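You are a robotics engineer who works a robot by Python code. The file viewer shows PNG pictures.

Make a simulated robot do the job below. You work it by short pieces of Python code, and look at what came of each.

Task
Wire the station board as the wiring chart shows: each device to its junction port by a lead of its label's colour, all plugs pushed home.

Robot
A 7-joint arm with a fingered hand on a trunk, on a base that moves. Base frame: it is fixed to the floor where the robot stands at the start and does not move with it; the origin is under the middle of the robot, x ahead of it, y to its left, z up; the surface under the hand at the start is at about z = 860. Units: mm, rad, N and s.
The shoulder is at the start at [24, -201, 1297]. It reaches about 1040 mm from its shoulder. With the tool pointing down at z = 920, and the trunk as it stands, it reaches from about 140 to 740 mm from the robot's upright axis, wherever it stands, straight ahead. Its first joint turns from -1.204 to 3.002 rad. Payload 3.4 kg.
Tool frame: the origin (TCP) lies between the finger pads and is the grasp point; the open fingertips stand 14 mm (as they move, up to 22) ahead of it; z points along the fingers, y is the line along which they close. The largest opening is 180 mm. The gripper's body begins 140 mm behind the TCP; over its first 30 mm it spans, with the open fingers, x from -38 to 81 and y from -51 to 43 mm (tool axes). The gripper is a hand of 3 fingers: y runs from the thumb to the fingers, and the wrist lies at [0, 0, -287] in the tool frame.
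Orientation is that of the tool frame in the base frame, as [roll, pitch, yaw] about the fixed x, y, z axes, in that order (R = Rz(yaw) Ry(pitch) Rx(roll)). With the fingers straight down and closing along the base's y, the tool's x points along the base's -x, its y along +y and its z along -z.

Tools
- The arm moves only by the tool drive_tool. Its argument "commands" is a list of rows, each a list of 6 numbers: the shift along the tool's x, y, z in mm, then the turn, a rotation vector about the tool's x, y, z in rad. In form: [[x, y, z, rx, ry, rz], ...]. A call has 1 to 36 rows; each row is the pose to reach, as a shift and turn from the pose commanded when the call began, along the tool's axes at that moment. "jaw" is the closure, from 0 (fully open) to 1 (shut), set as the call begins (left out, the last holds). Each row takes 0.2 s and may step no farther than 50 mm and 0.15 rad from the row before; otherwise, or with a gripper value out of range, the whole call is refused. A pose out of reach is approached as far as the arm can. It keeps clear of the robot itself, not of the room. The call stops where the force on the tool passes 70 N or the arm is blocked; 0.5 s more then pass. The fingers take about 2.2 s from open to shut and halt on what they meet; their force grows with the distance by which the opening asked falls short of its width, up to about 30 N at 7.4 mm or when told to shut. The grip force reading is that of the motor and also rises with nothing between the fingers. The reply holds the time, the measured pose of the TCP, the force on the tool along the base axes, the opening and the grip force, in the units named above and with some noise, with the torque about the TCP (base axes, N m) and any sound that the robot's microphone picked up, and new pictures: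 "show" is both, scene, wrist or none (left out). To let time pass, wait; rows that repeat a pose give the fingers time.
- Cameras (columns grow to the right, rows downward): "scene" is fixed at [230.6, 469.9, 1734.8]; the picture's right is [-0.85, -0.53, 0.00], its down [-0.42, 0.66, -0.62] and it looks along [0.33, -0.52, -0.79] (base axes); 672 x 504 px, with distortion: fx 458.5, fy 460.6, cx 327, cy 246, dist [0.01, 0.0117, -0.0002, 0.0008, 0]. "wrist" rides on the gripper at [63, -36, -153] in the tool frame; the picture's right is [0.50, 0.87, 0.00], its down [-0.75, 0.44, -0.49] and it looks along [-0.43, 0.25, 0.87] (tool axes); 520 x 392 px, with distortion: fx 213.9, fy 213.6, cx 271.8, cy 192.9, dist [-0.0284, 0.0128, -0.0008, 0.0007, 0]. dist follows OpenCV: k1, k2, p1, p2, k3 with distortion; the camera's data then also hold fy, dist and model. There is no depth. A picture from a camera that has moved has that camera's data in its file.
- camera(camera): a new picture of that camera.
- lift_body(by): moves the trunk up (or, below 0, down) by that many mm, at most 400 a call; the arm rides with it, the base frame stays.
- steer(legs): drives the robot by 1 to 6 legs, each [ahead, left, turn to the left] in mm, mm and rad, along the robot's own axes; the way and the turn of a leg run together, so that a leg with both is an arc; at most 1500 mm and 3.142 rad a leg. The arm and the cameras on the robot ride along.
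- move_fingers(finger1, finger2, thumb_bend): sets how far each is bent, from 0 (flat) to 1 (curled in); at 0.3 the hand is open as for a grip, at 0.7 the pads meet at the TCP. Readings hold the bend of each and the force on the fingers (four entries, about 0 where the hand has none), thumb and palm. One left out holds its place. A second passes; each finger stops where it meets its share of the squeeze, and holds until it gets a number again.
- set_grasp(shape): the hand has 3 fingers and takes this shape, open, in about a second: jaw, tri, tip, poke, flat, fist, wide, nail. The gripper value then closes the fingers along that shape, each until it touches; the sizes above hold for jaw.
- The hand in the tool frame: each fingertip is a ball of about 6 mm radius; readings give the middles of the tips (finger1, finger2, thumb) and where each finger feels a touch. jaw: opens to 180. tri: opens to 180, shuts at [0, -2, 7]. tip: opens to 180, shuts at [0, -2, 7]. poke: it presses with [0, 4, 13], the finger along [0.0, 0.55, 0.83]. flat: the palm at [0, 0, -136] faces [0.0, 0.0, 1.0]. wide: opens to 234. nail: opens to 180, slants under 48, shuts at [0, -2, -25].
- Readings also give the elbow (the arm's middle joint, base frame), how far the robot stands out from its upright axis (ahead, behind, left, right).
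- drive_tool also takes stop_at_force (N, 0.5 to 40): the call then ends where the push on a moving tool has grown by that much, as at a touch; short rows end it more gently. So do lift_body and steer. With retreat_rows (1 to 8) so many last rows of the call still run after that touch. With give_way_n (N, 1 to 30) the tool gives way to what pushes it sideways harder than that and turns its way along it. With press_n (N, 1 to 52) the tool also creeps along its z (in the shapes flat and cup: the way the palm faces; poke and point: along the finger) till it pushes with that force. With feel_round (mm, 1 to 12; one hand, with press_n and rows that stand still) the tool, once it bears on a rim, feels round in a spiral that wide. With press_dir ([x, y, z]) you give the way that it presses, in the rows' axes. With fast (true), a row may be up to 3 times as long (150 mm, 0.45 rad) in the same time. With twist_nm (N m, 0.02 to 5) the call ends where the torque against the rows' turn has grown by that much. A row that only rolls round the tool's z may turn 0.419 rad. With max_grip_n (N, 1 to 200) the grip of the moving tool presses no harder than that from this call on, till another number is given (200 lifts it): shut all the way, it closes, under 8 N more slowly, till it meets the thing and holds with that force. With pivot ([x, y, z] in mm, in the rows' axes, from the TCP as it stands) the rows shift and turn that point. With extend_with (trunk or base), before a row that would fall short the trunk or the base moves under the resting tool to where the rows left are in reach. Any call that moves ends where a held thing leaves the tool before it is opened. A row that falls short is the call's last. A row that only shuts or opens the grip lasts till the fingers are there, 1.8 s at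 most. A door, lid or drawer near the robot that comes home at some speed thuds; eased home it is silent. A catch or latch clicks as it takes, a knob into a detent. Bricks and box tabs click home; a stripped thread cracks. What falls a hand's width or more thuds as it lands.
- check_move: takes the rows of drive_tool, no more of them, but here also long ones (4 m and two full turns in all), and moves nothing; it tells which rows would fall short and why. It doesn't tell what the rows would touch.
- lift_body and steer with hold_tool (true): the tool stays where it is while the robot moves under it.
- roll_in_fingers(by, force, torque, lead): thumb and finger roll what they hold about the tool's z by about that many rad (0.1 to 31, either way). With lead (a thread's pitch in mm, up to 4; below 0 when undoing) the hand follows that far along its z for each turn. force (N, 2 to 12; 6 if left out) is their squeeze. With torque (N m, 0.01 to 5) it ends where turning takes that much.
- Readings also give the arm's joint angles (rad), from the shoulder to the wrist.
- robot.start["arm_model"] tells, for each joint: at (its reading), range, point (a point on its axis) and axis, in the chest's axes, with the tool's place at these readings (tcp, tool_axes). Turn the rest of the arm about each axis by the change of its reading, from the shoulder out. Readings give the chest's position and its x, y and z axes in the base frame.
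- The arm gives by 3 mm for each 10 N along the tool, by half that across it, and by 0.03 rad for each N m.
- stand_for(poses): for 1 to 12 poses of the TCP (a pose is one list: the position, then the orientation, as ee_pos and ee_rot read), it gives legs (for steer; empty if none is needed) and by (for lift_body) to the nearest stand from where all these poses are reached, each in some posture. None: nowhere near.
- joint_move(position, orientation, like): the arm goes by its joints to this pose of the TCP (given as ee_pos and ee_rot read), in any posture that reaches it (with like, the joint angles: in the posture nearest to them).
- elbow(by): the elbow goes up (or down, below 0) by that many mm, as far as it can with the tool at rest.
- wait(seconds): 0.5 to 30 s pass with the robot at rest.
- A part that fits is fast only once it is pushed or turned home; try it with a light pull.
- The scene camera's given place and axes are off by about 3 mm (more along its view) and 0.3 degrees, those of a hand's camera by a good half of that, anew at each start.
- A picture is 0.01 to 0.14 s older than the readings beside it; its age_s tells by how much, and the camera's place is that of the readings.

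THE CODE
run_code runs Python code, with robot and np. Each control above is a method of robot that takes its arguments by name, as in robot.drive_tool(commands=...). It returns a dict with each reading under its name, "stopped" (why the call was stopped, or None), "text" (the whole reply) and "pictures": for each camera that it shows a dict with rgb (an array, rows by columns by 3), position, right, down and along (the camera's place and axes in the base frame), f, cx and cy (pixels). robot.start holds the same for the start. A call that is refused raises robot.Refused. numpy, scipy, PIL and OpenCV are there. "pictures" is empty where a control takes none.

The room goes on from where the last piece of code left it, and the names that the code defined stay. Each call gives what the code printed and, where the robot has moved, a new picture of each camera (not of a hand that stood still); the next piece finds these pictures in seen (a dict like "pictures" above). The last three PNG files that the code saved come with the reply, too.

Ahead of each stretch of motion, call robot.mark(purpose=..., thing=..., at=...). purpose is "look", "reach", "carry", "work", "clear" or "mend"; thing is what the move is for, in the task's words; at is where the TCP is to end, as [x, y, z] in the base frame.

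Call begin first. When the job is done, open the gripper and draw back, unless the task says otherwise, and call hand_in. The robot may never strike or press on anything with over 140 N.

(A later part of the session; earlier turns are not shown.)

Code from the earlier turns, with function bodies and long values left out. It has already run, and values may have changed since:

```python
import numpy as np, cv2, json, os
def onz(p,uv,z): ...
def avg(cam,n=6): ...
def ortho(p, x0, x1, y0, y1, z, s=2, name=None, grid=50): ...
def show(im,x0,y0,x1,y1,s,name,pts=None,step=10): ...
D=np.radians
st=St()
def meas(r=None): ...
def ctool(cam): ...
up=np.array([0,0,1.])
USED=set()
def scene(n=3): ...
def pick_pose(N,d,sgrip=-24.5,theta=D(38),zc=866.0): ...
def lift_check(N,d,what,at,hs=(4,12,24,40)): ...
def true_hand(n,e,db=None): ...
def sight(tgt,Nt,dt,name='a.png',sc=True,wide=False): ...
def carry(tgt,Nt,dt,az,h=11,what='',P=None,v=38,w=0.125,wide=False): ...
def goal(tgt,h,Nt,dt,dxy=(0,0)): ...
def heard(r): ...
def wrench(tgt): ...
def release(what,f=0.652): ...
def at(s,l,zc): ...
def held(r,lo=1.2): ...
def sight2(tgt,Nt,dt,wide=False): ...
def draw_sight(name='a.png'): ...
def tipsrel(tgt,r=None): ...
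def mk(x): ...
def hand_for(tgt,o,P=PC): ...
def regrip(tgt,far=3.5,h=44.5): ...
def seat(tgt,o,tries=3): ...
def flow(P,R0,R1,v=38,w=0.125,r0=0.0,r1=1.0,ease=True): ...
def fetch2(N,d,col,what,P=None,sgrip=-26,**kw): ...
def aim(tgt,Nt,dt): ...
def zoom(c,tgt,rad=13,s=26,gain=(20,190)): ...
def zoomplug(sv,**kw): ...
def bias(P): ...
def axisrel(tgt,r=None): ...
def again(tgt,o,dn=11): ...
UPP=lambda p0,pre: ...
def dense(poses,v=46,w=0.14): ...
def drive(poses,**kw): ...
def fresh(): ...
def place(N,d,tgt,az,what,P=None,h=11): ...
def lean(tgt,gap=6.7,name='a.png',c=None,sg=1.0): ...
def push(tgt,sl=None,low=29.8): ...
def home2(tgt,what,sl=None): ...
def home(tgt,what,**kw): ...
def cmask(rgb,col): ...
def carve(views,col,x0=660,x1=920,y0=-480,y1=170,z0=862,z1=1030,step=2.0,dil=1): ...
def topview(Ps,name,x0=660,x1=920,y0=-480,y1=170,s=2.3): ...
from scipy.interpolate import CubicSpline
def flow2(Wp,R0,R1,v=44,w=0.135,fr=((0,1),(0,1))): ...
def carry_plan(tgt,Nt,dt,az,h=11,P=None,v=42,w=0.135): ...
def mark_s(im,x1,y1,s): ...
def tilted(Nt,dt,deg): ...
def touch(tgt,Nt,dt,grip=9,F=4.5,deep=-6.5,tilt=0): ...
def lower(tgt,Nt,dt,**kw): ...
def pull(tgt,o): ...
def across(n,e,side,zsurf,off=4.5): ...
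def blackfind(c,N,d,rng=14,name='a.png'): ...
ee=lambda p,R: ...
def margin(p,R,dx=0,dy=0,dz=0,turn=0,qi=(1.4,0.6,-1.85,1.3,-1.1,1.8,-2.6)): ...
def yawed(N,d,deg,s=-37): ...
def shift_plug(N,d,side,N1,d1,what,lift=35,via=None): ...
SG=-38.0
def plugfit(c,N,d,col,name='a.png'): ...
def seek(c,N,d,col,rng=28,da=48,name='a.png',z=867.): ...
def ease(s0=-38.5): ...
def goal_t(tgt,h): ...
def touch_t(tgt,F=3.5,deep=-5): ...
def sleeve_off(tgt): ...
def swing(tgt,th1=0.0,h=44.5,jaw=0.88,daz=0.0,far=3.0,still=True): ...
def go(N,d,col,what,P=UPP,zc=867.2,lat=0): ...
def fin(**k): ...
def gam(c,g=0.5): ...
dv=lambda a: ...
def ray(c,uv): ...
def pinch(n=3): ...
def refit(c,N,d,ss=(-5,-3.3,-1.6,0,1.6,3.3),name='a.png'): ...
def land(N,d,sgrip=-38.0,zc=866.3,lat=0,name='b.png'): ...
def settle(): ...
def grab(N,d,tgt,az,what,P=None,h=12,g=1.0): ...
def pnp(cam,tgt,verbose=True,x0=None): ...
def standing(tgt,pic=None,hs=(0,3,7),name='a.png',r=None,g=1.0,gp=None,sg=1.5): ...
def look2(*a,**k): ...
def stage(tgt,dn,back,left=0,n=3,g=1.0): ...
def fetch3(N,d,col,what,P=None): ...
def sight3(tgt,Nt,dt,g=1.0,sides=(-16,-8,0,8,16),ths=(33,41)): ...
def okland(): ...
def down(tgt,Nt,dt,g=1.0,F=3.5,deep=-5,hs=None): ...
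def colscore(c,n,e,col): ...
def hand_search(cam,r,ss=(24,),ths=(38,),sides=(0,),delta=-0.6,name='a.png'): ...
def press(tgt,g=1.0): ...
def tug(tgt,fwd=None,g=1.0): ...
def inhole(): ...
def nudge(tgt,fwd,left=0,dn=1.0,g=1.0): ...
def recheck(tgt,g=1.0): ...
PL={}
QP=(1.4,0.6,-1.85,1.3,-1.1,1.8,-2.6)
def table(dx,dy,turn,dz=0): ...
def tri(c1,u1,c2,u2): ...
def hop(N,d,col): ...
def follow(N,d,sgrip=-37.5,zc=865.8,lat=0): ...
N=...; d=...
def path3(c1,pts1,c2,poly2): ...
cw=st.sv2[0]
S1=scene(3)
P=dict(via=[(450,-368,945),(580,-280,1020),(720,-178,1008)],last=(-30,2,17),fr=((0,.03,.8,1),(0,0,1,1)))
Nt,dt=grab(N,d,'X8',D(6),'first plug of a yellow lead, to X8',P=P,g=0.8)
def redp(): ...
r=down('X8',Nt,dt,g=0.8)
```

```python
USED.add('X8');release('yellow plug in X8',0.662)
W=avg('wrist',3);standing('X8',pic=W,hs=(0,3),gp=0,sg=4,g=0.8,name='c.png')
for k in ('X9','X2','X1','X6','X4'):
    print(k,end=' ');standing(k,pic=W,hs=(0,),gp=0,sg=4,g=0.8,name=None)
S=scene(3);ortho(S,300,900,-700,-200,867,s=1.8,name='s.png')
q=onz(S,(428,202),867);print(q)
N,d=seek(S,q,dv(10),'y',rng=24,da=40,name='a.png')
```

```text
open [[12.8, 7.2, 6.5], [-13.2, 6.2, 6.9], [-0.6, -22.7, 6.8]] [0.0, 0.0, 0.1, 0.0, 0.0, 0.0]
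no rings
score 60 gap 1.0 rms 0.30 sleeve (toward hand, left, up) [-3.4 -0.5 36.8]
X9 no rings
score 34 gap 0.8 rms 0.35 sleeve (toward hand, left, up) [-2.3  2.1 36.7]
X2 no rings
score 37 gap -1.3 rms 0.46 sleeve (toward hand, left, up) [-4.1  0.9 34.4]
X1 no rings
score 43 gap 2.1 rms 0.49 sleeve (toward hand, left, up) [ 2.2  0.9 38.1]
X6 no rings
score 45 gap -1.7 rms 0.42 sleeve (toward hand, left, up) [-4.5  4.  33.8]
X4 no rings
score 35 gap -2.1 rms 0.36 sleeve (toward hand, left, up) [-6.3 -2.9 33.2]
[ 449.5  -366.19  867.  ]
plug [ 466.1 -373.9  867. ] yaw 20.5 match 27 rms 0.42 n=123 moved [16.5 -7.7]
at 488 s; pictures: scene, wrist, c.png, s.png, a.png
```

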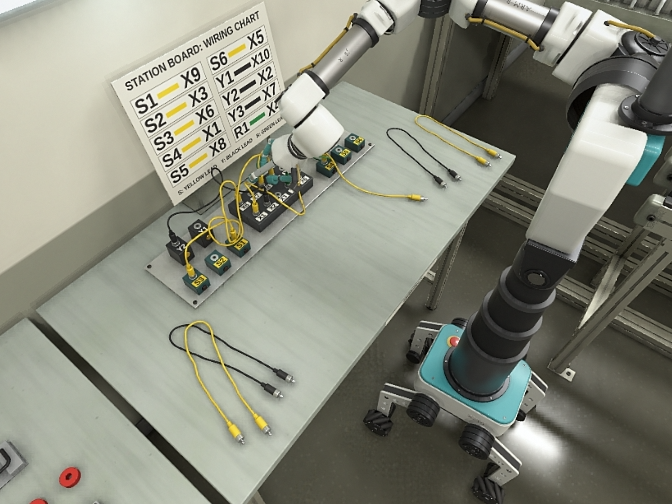

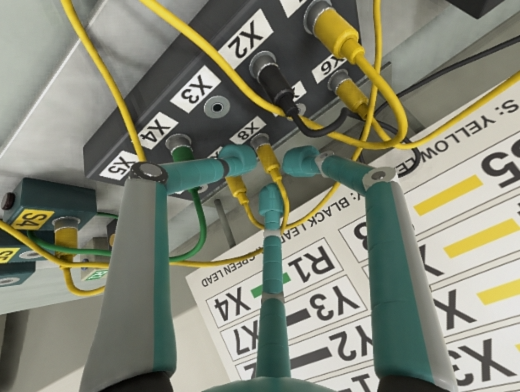

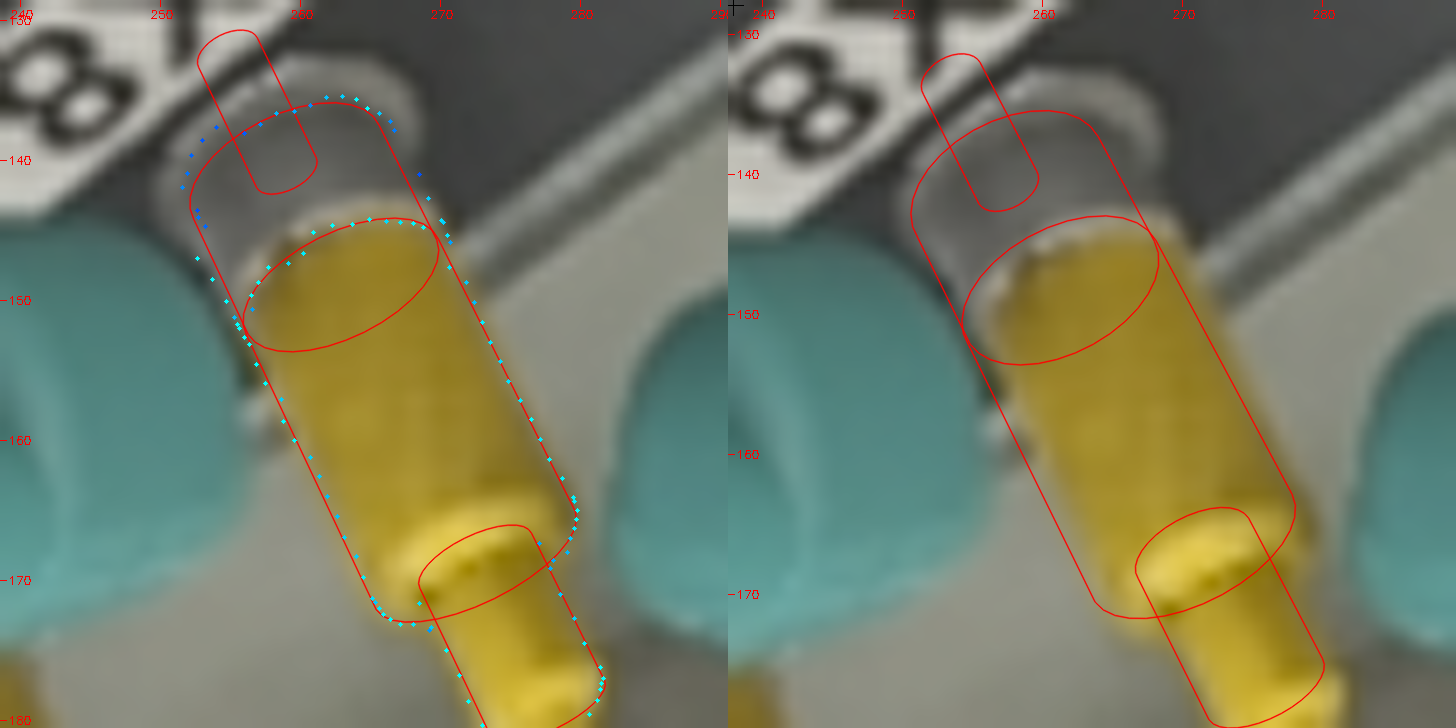

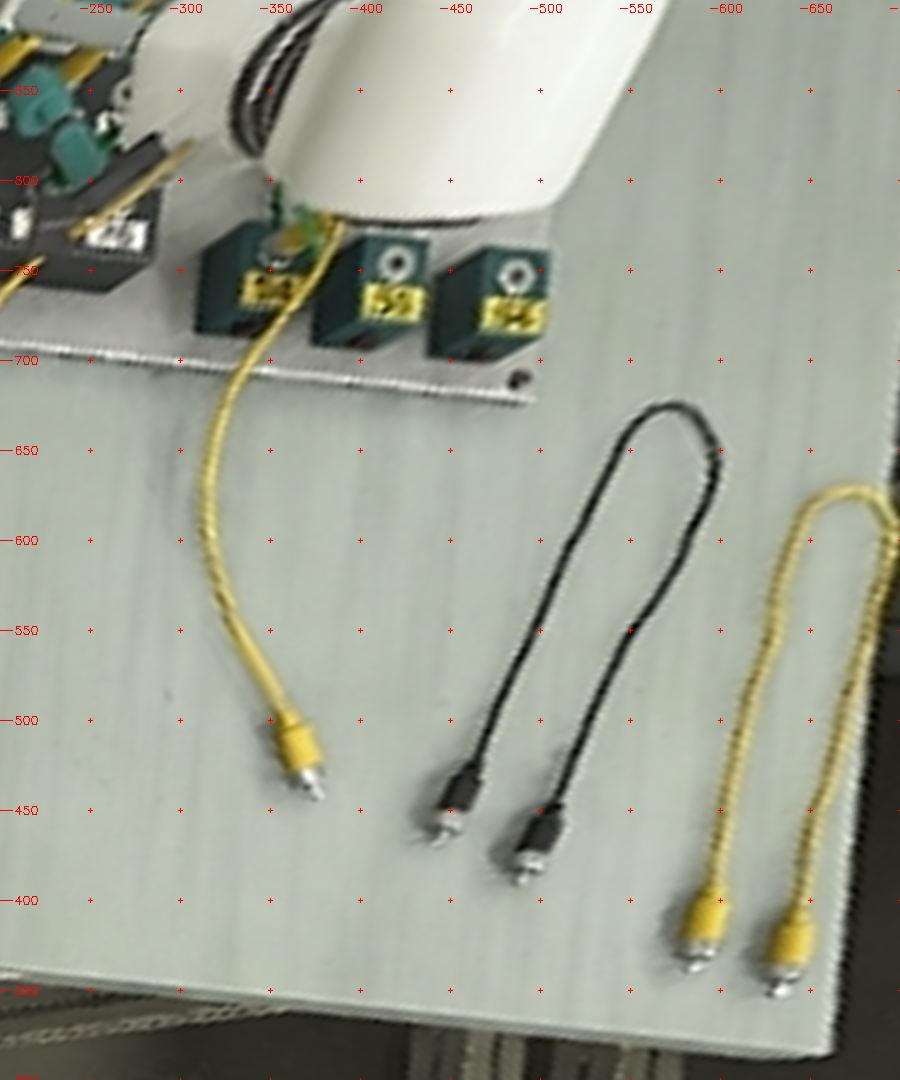

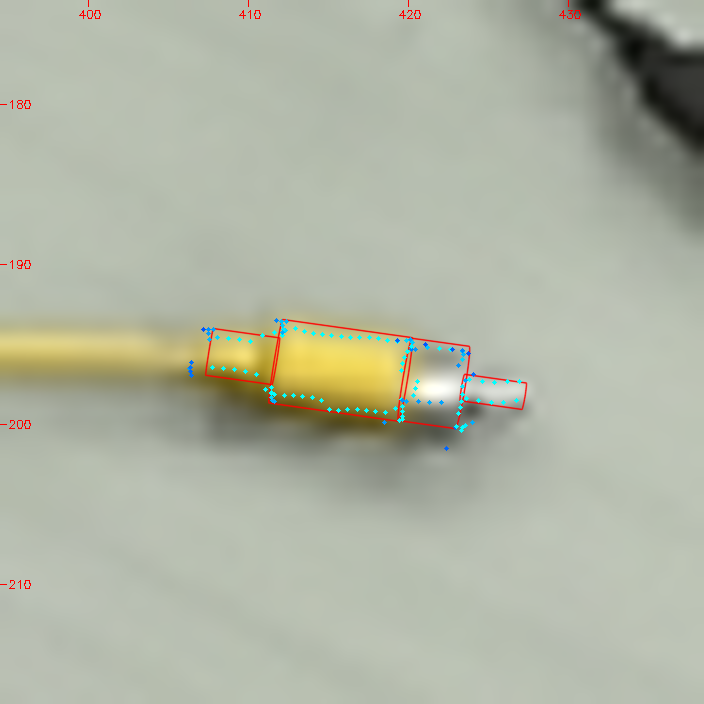

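```python
show(gam(W,0.7)['rgb'],150,0,390,210,5,'c.png')
def rest(N,d,col,n=14):
    for i in range(n):
        N1=N;N,d=seek(scene(1),N,d,col,rng=30,da=30,name=None)
        if np.linalg.norm(N-N1)<1.3 and i>0:break
    return N,d
N,d=rest(N,d,'y')
print(margin(*pick_pose(N,d,sgrip=SG,zc=867),qi=QP))
N,d=fetch3(N,d,'y','second plug of the yellow lead from X8',P=lambda p,pre:[p-st.R[:,2]*100+up*70,pre+[60,40,170]])
```

```text
plug [ 465.9 -374.   867. ] yaw 20.6 match 28 rms 0.42 n=121 moved [-0.1 -0.1]
plug [ 466.1 -373.9  867. ] yaw 20.8 match 28 rms 0.43 n=123 moved [0.1 0.1]
(0.28, 6, 0.0, array([ 1.56,  0.3 , -2.23,  1.28, -0.94,  1.73, -2.7 ]), array([ 556., -539., 1243.]))
hover 491.4 None [514.3, -345.5, 897.5] [-0.5, -0.1, 0.1] q [1.504, 0.286, -2.077, 1.227, -1.014, 1.836, -2.639]
plug [ 462.2 -377.3  867. ] yaw 19.9 match 36 rms 0.30 n=78 moved [-3.9 -3.4]
plug [ 465.2 -376.1  867. ] yaw 19.9 score 70 rms 0.28 n=100 moved [3.1 1.2] others [('70', 0.0), ('66', 0.6), ('59', 1.7), ('49', 3.3), ('39', 6.2)]
at 491 s; pictures: scene, wrist, c.png, a.png
```

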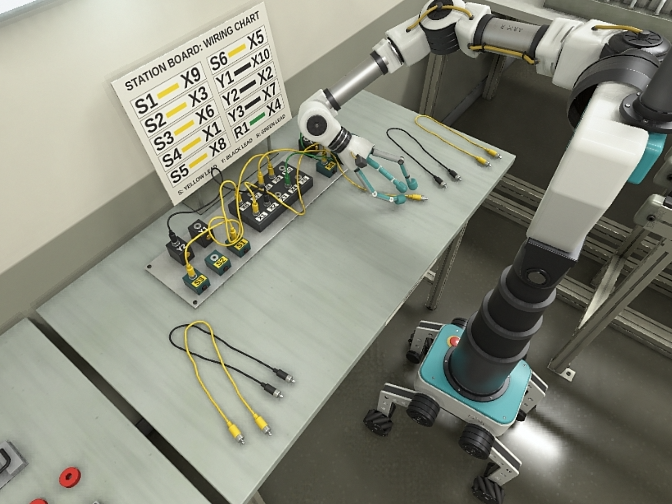

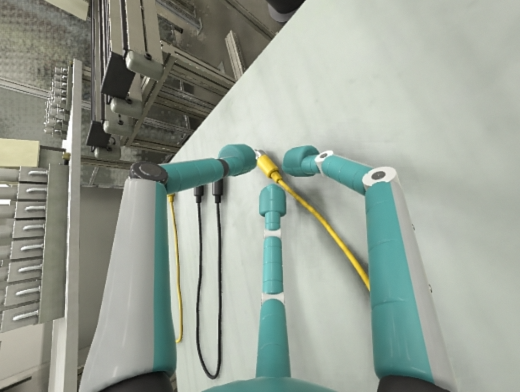

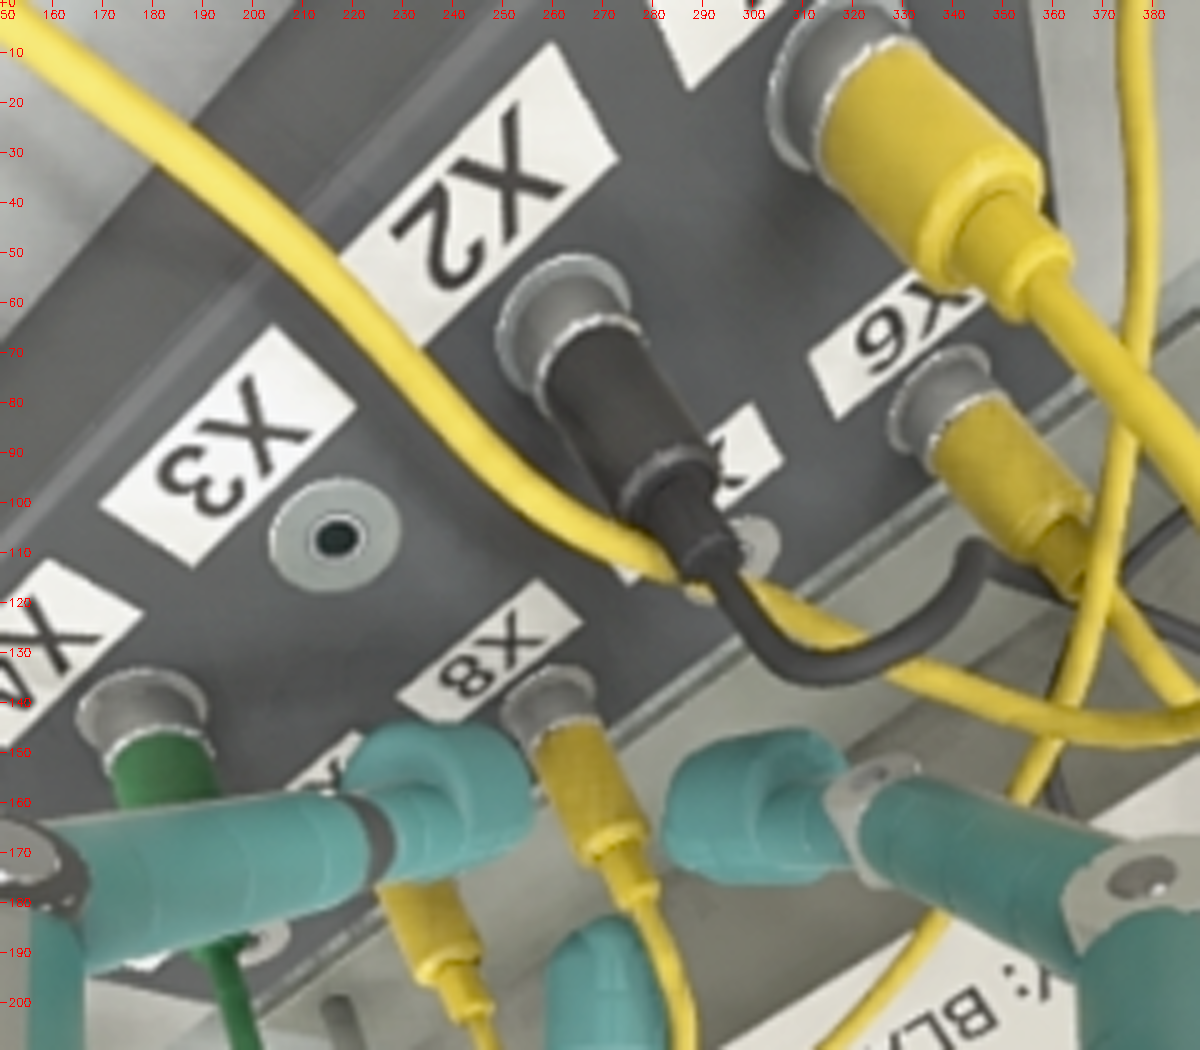

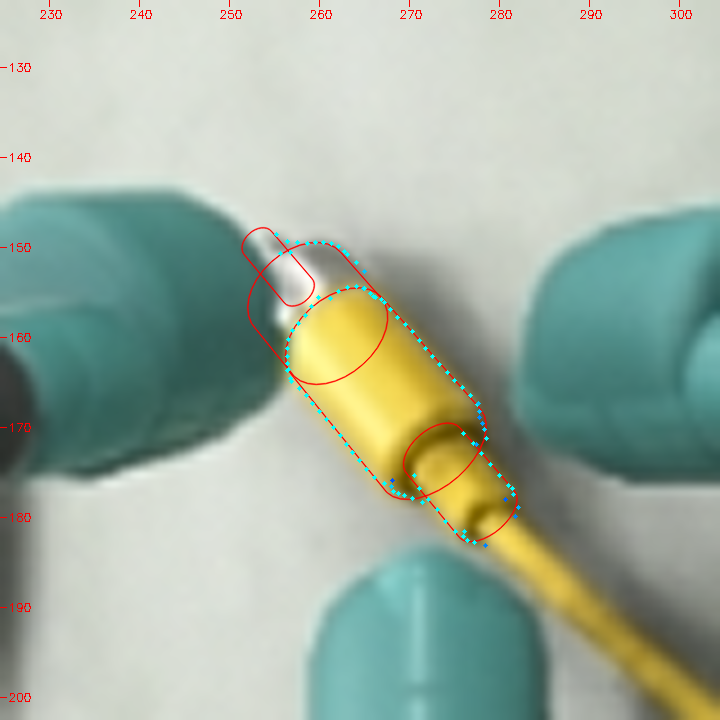

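```python
N,d=land(N,d,zc=865.8)
Nt=None
if okland():
    P=dict(via=[(535,-362,950),(630,-385,1015)],last=(-28,-2,32),fr=((0,.03,.88,1),(0,0,1,1)))
    Nt,dt=grab(N,d,'S5',D(0),'second plug of the yellow lead from X8, to S5',P=P,g=0.8)
    show(scene(2)['rgb'].astype(np.uint8),220,100,400,240,6,'c.png')
```

```text
landed 492.5 [502.4, -360.6, 877.5] [-0.9, -0.2, 0.8] [0.6, 0.6] [[11.1, 9.9, 15.1], [-10.3, 9.6, 15.1], None]
plug [ 464.4 -373.5  867. ] yaw 16.0 score 22 rms 0.40 n=71 moved [-0.8  2.6] others [('17', -0.4), ('15', 1.3), ('15', 3.4), ('14', -4.1)]
tips in plug frame [[-38.0, 14.9, 0.4], [-38.9, -11.2, -0.2], [-20.8, 0.2, 24.2]]
settled [502.6, -361.4, 876.9] [0.8, -1.0, 4.5] [1.7, 2.0]
   494.7 [0.69, 0.68, 0.63] [2.9, 3.8] [[7.3, 6.4, 6.2], [-9.2, 5.7, 7.3]] [[3.7, 5.3, 7.0], [-5.9, 7.2, 8.1], None] z [867.1 867. ] Fz 2.27
   496.2 [0.68, 0.69, 0.63] [3.2, 3.1] [[10.2, 3.9, 7.1], [-5.8, 4.7, 6.6]] [[5.5, 5.1, 8.3], [-1.9, 5.1, 8.2], None] z [868.3 868. ] Fz 0.23
   497.2 [0.68, 0.69, 0.63] [6.1, 4.7] [[7.8, 4.8, 8.1], [-7.9, 1.3, 7.8]] [[5.2, 4.7, 9.0], [-3.9, 2.6, 7.9], None] z [867.3 870.3] Fz 0.3
half width 8.0 centre -0.1 tips z [867.3 870.3] landing z 867.1
expected side 8
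carried 500.8 None [730.2, -392.3, 958.4] ff [4.5, 4.6, 0.1, 0.1, 0.0, 0.0] [[6.8, 6.0, 7.8], [-7.9, 1.3, 7.8], [-0.6, -22.7, 6.8]] [[3.0, 6.2, 7.8], [-4.2, 4.3, 8.5], None] q [1.833, 0.771, -2.007, 2.082, -2.265, 1.143, -1.827]
score 69 (colour 87) N [  8.36 -17.88  36.52] theta 38.0 side 13.4 tip [ 10.69 -23.87  44.18] off x 0.3 n 0.7 s -37.0 rms 0.26 n=86
score 69 (colour 87) N [  8.36 -17.86  36.53] theta 38.0 side 13.4 tip [ 10.68 -23.84  44.2 ] off x 0.3 n 0.7 s -37.0 rms 0.25 n=86
score 69 (colour 87) N [  8.36 -17.9   36.38] theta 38.1 side 13.2 tip [ 10.64 -23.91  44.04] off x 0.5 n 0.6 s -36.9 rms 0.26 n=86
pnp [-0.52  0.36 -0.33  1.19 -0.42  1.19] {'X5': 0.09, 'X10': 0.12, 'S5': 0.01} TCP shift [-0.42  0.63 -0.34]
tip - socket [ 1.9  4.6 11.2] pin dir [-0.02  0.09 -1.  ] 2.7 s
at 501 s; pictures: scene, wrist, b.png, a.png, c.png
```

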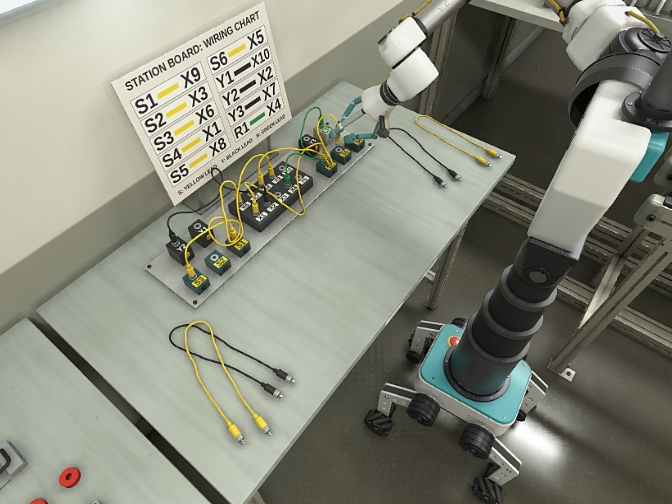

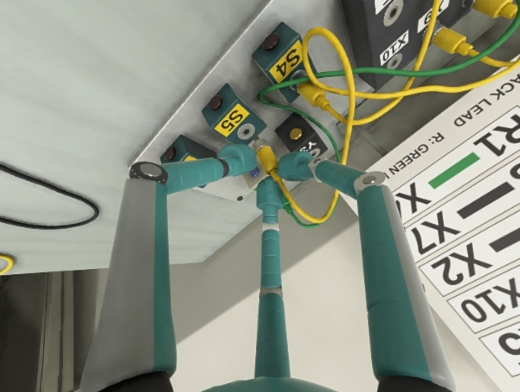

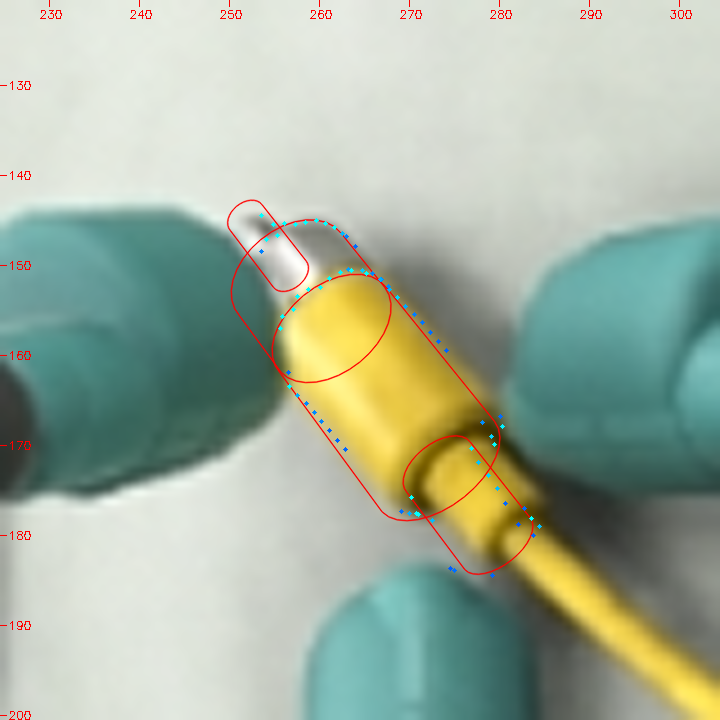

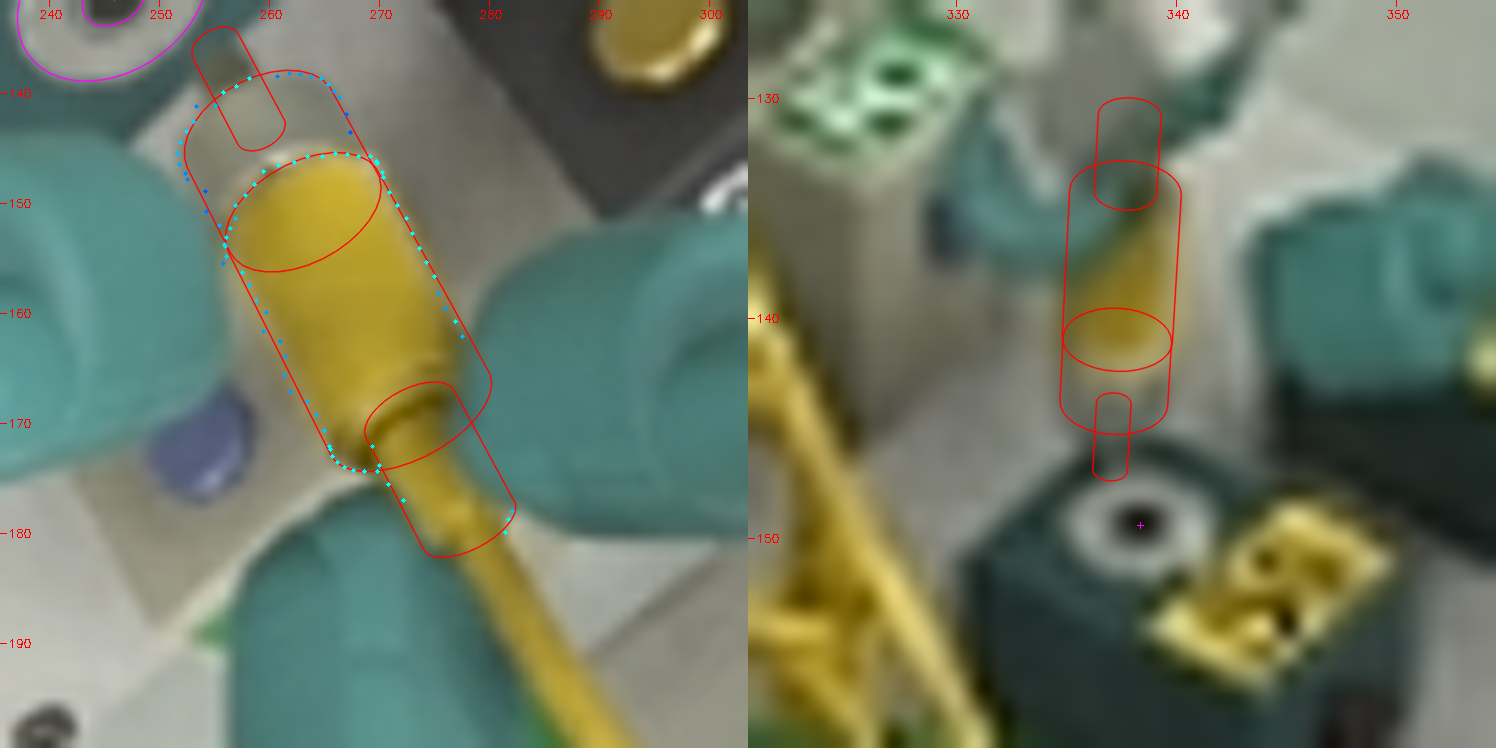

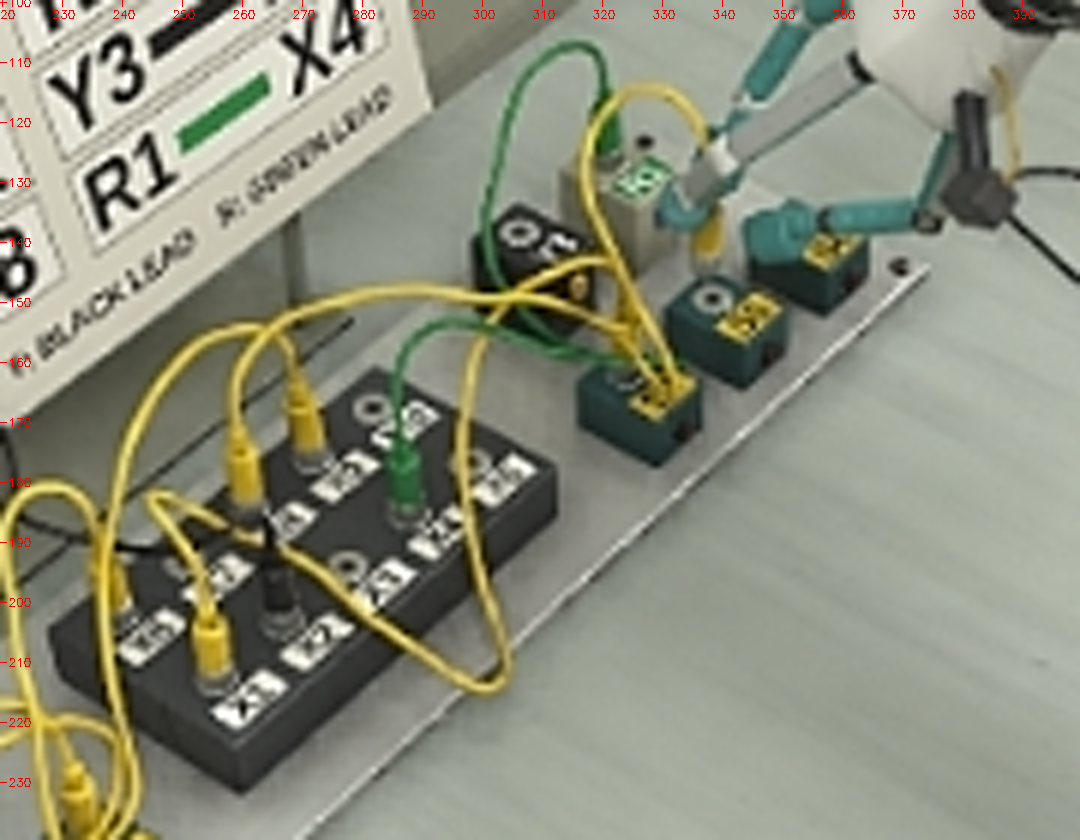

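```python
def press(tgt,g=1.0):
    robot.mark(purpose='work',thing='press the plug home in '+tgt,at=[float(v) for v in st.p-up*14])
    o=st.o;e0=(o[0]+st.sl[0])/2;o=stage(tgt,9.0,float(np.clip(2.2-0.8*e0,0.5,4.5)),left=float(np.clip(-0.4*(o[1]+st.sl[1]),-2.5,2.5)),g=g)
    for dn,b0 in ((8.5,2.2),(5,1.5)):
        if st.snap:break
        if not held(st.r,1.5) or st.r['force'][2]>16.5 or st.r['force'][2]<3 or abs(o[0])>4.2 or abs(o[1])>3.8 or o[2]>42.5:print('CHECK');return False
        e0=(o[0]+np.clip(st.sl[0],o[0]-3,o[0]+3))/2
        o=stage(tgt,dn,float(np.clip(b0-0.65*e0,0.2,4.0)),left=float(np.clip(-0.2*(o[1]+st.sl[1]),-1.0,1.0)),n=4 if dn>6 else 3,g=g)
    if not st.snap:print('NO SNAP');return False
    if st.r['force'][2]<8: stage(tgt,3.5,1.0,g=g)
    return True
def tug(tgt,fwd=None,g=1.0):
    R0=st.R.copy();p0=st.p.copy();hd=np.array([-np.cos(st.az),np.sin(st.az),0]);F=max(st.r['force'][2],0)
    q=p0+up*(F*0.65+7.5)-hd*(fwd or F*0.3+2.0)
    robot.mark(purpose='work',thing='light pull on the plug in '+tgt,at=[float(v) for v in q])
    r=drive([(p0+(q-p0)*np.array([a,a,b]),R0) for a,b in ((.4,.3),(.85,.62),(1,.86),(1,1))],show='wrist');tipsrel(tgt)
    gp,sl=standing(tgt,hs=(0,3),g=g,gp=0,sg=4,name='c.png');return gp
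def finish(tgt,Nt,dt,g=0.8):
    r=down(tgt,Nt,dt,g=g)
    if r and inhole():
        redp();st.o=tipsrel(tgt)
        if press(tgt,g=g): tug(tgt,g=g);return True
    return False
finish('S5',Nt,dt)
```

```text
touched 503.0 None [725.4, -393.0, 944.1] F [-0.2, -0.4, 2.6] ff [4.8, 4.9, 0.0, 0.0, 0.1, 0.0] [[6.7, 9.0, 8.4], [-9.0, 3.2, 7.8], [-0.6, -22.7, 6.8]]
tip - socket by the readings [-1.8  0.4 -3.1] []
   pinch rel socket (toward hand, left, up) [ 0.3 -0.1 45.6] half width 7.8 F [-0.2, -0.4, 2.6] ff [4.8, 4.9] 0.1 []
score 61 (colour 84) N [  6.65 -14.82  38.6 ] theta 35.1 side 11.7 tip [  8.68 -20.45  46.62] off x 0.1 n 0.4 s -37.8 rms 0.30 n=84
score 58 (colour 86) N [  6.26 -15.51  37.66] theta 35.9 side 10.0 tip [  8.   -21.29  45.64] off x 0.9 n -0.2 s -37.4 rms 0.34 n=87
score 56 (colour 82) N [  6.86 -16.33  36.99] theta 37.2 side 10.8 tip [  8.73 -22.27  44.81] off x 1.0 n -0.4 s -37.4 rms 0.30 n=82
pnp [-0.48  0.49 -1.1  -0.09  1.03  0.25] {'X5': 0.14, 'X10': 0.22, 'S5': 0.08} TCP shift [-0.55  0.52 -1.24]
by the picture: tip (toward hand, left, up) [-2.6 -0.3 -3.3] sleeve [ 0.1  0.1 42.6]
at 503 s; pictures: scene, wrist, b.png
```

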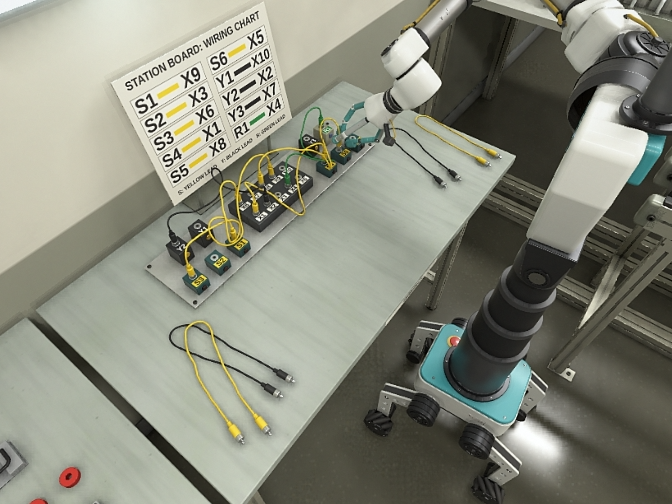

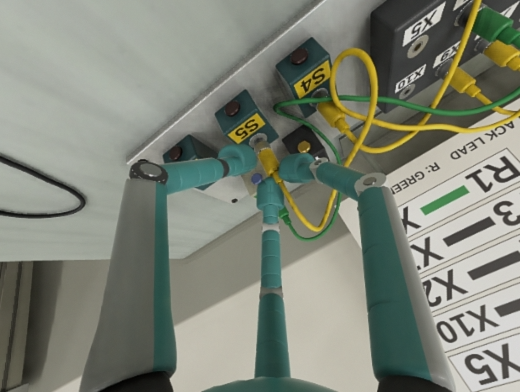

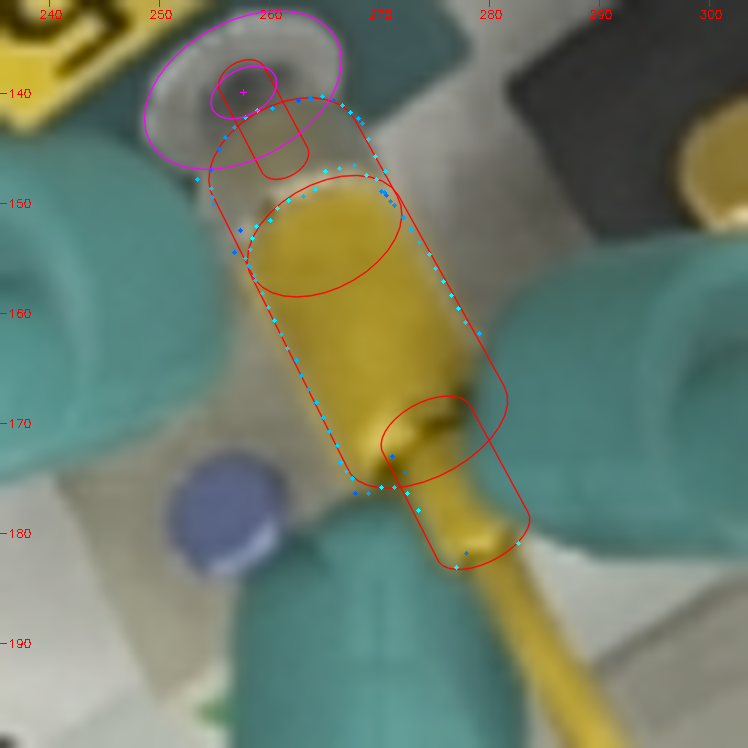

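```python
st.gap,st.sl=standing('S5',hs=(6.7,),gp=6.7,g=0.8,name='b.png');redp();st.o=tipsrel('S5')
if np.linalg.norm(st.sl[:2])<4 and press('S5',g=0.8): tug('S5',g=0.8)
```

```text
pnp [-0.48  0.49 -1.1  -0.09  1.03  0.25] {'X5': 0.14, 'X10': 0.22, 'S5': 0.08} TCP shift [-0.55  0.52 -1.24]
score 40 gap 7.0 rms 0.31 sleeve (toward hand, left, up) [-1.9 -0.3 42.9]
   pinch rel socket (toward hand, left, up) [ 0.3 -0.1 45.2] half width 7.8 F [-0.2, -0.4, 2.6] ff [4.8, 4.9] 0.1 []
504.1 None [[4.9, 10.2, 7.7], [-8.9, 5.0, 8.1]]
   pinch rel socket (toward hand, left, up) [ 1.6 -0.5 40. ] half width 6.9 F [-0.1, -0.7, 8.9] ff [4.8, 8.2] 0.0 []
pnp [-0.28  0.63 -1.17 -1.16  1.66  1.57] {'X5': 0.08, 'X10': 0.14, 'S5': 0.1} TCP shift [-0.34  0.76 -1.35]
score 35 gap 4.8 rms 0.32 sleeve (toward hand, left, up) [-1.2 -1.  40.7]
505.3 None [[2.6, 12.2, 7.0], [-12.3, 5.7, 7.9]]
   pinch rel socket (toward hand, left, up) [ 2.5 -2.6 34.9] half width 7.5 F [0.5, -0.4, 10.5] ff [5.5, 7.8] 0.1 ['heard: snap']
pnp [ 0.21  0.63 -1.23 -0.49  2.66  1.94] {'X10': 0.16, 'S5': 0.31, 'S6': 0.14} TCP shift [ 0.09  0.86 -1.59]
score 50 gap -2.5 rms 0.36 sleeve (toward hand, left, up) [-2.6 -2.3 33.4]
   pinch rel socket (toward hand, left, up) [ 1.3 -1.8 39.2] half width 7.3 F [0.3, 1.7, -2.5] ff [2.3, 2.0] 0.1 []
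pnp [-0.92  0.5  -0.88  0.26  1.26  1.11] {'X5': 0.11, 'X10': 0.12, 'S5': 0.03} TCP shift [-0.97  0.68 -1.07]
score 44 gap 0.1 rms 0.29 sleeve (toward hand, left, up) [ 1.3 -1.2 36. ]
at 507 s; pictures: scene, wrist, b.png, a.png, c.png
```

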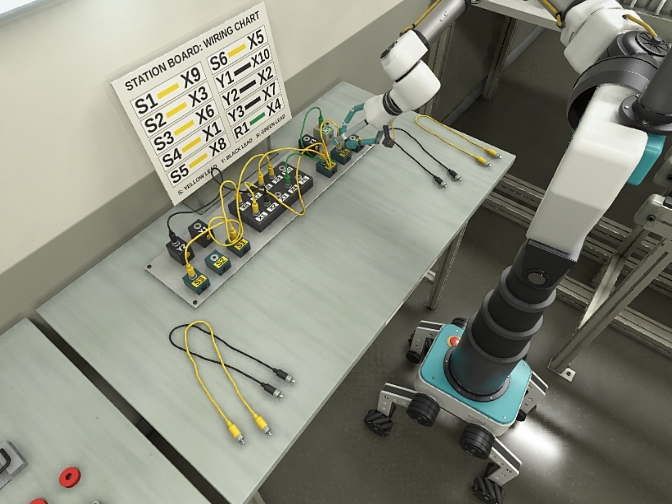

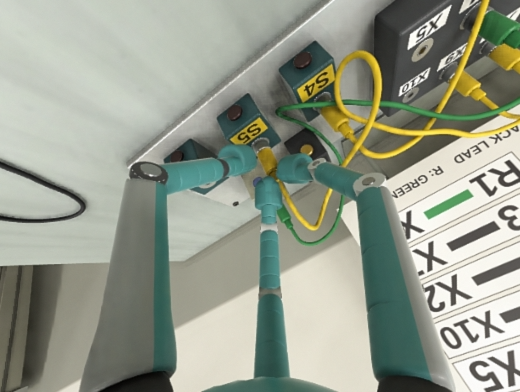

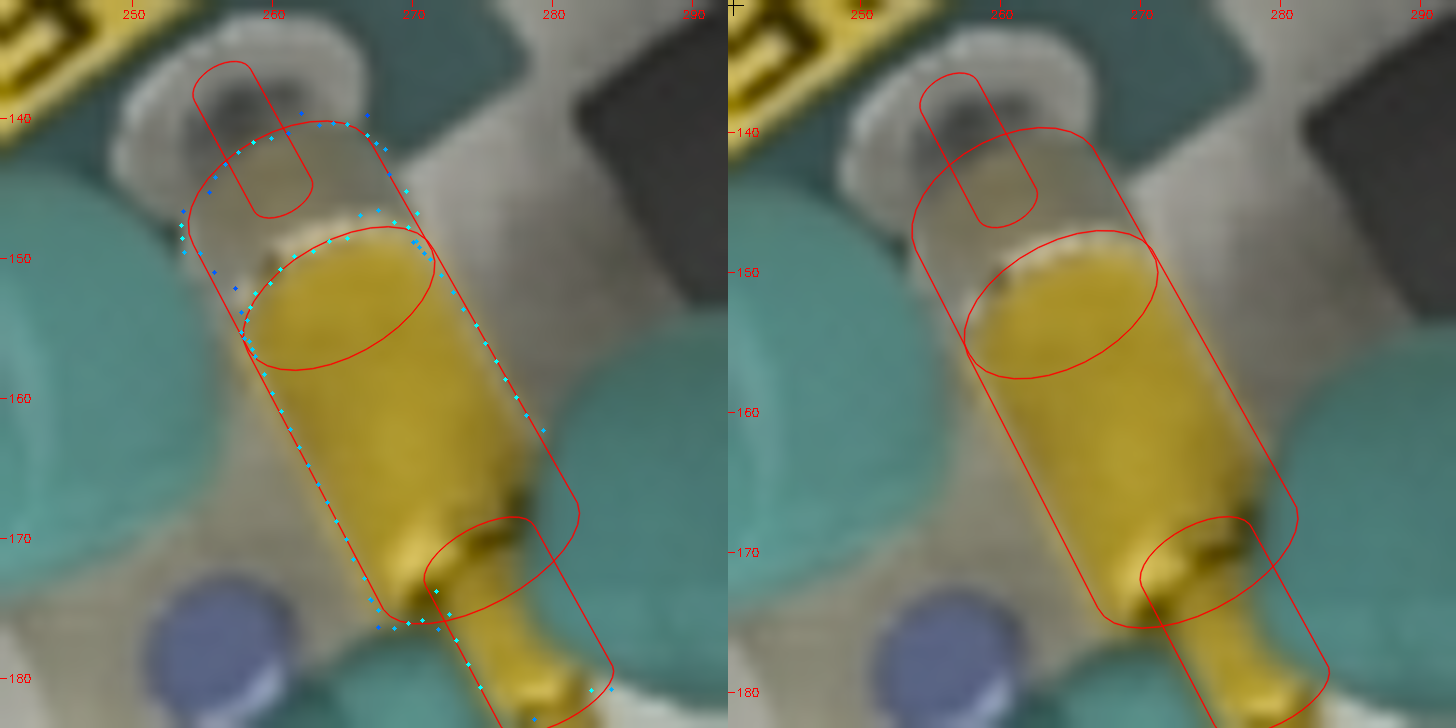

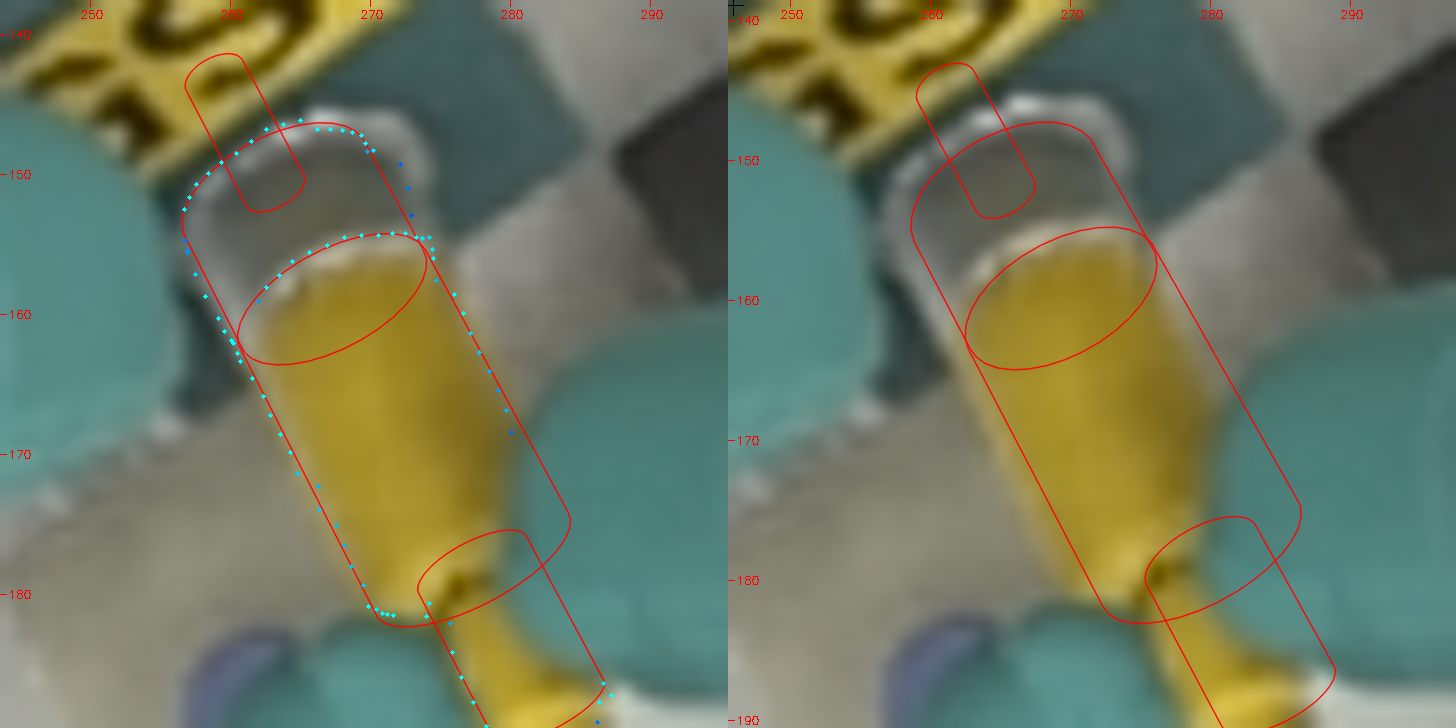

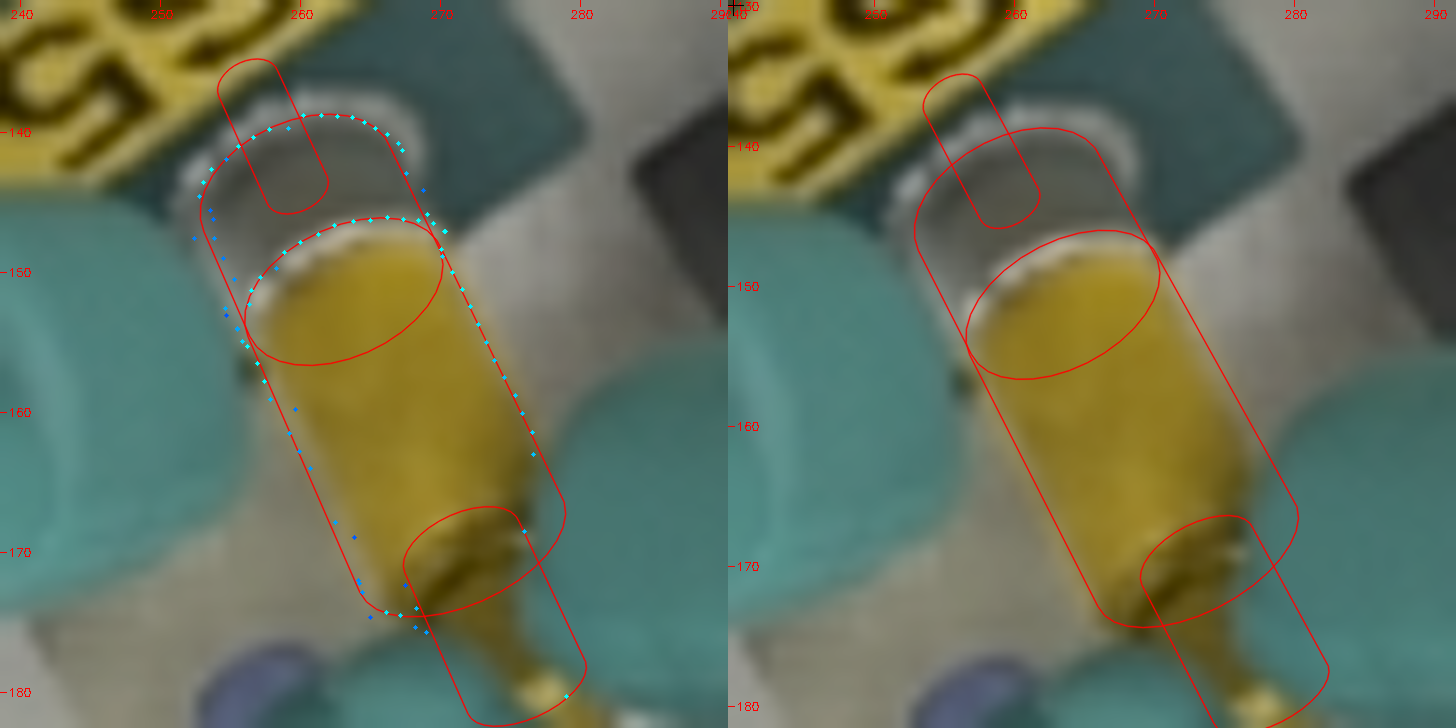

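```python
USED.add('S5')
S=scene(2);N,d=seek(S,*PL['L9a'],'k',rng=10,da=15,name=None)
release('yellow plug in S5',0.662)
st.col='k'
N,d=fetch3(N,d,'k','first plug of a black lead, for X7',P=lambda p,pre:[p-st.R[:,2]*90+up*45,pre+[70,-20,110]])
show(scene(3)['rgb'].astype(np.uint8),200,100,380,240,6,'c.png');
```

```text
plug [ 438.7 -444.8  867. ] yaw -27.1 match 34 rms 0.30 n=143 moved [0.  0.1]
open [[12.8, 7.8, 6.8], [-13.7, 6.9, 6.5], [-0.6, -22.7, 6.8]] [0.0, 0.1, 0.0, 0.0, 0.0, 0.1]
hover 511.6 None [491.6, -460.9, 901.5] [-0.3, 0.5, 0.0] q [1.543, 0.913, -2.138, 1.484, -0.808, 1.55, -2.349]
plug [ 438.7 -447.4  867. ] yaw -26.3 match 28 rms 0.27 n=102 moved [-0.  -2.6]
plug [ 438.7 -447.4  867. ] yaw -26.3 score 73 rms 0.27 n=102 moved [0. 0.] others [('73', 0.0), ('73', 0.0), ('73', 0.0), ('72', 0.0), ('38', -4.3)]
at 512 s; pictures: scene, wrist, a.png, c.png
```

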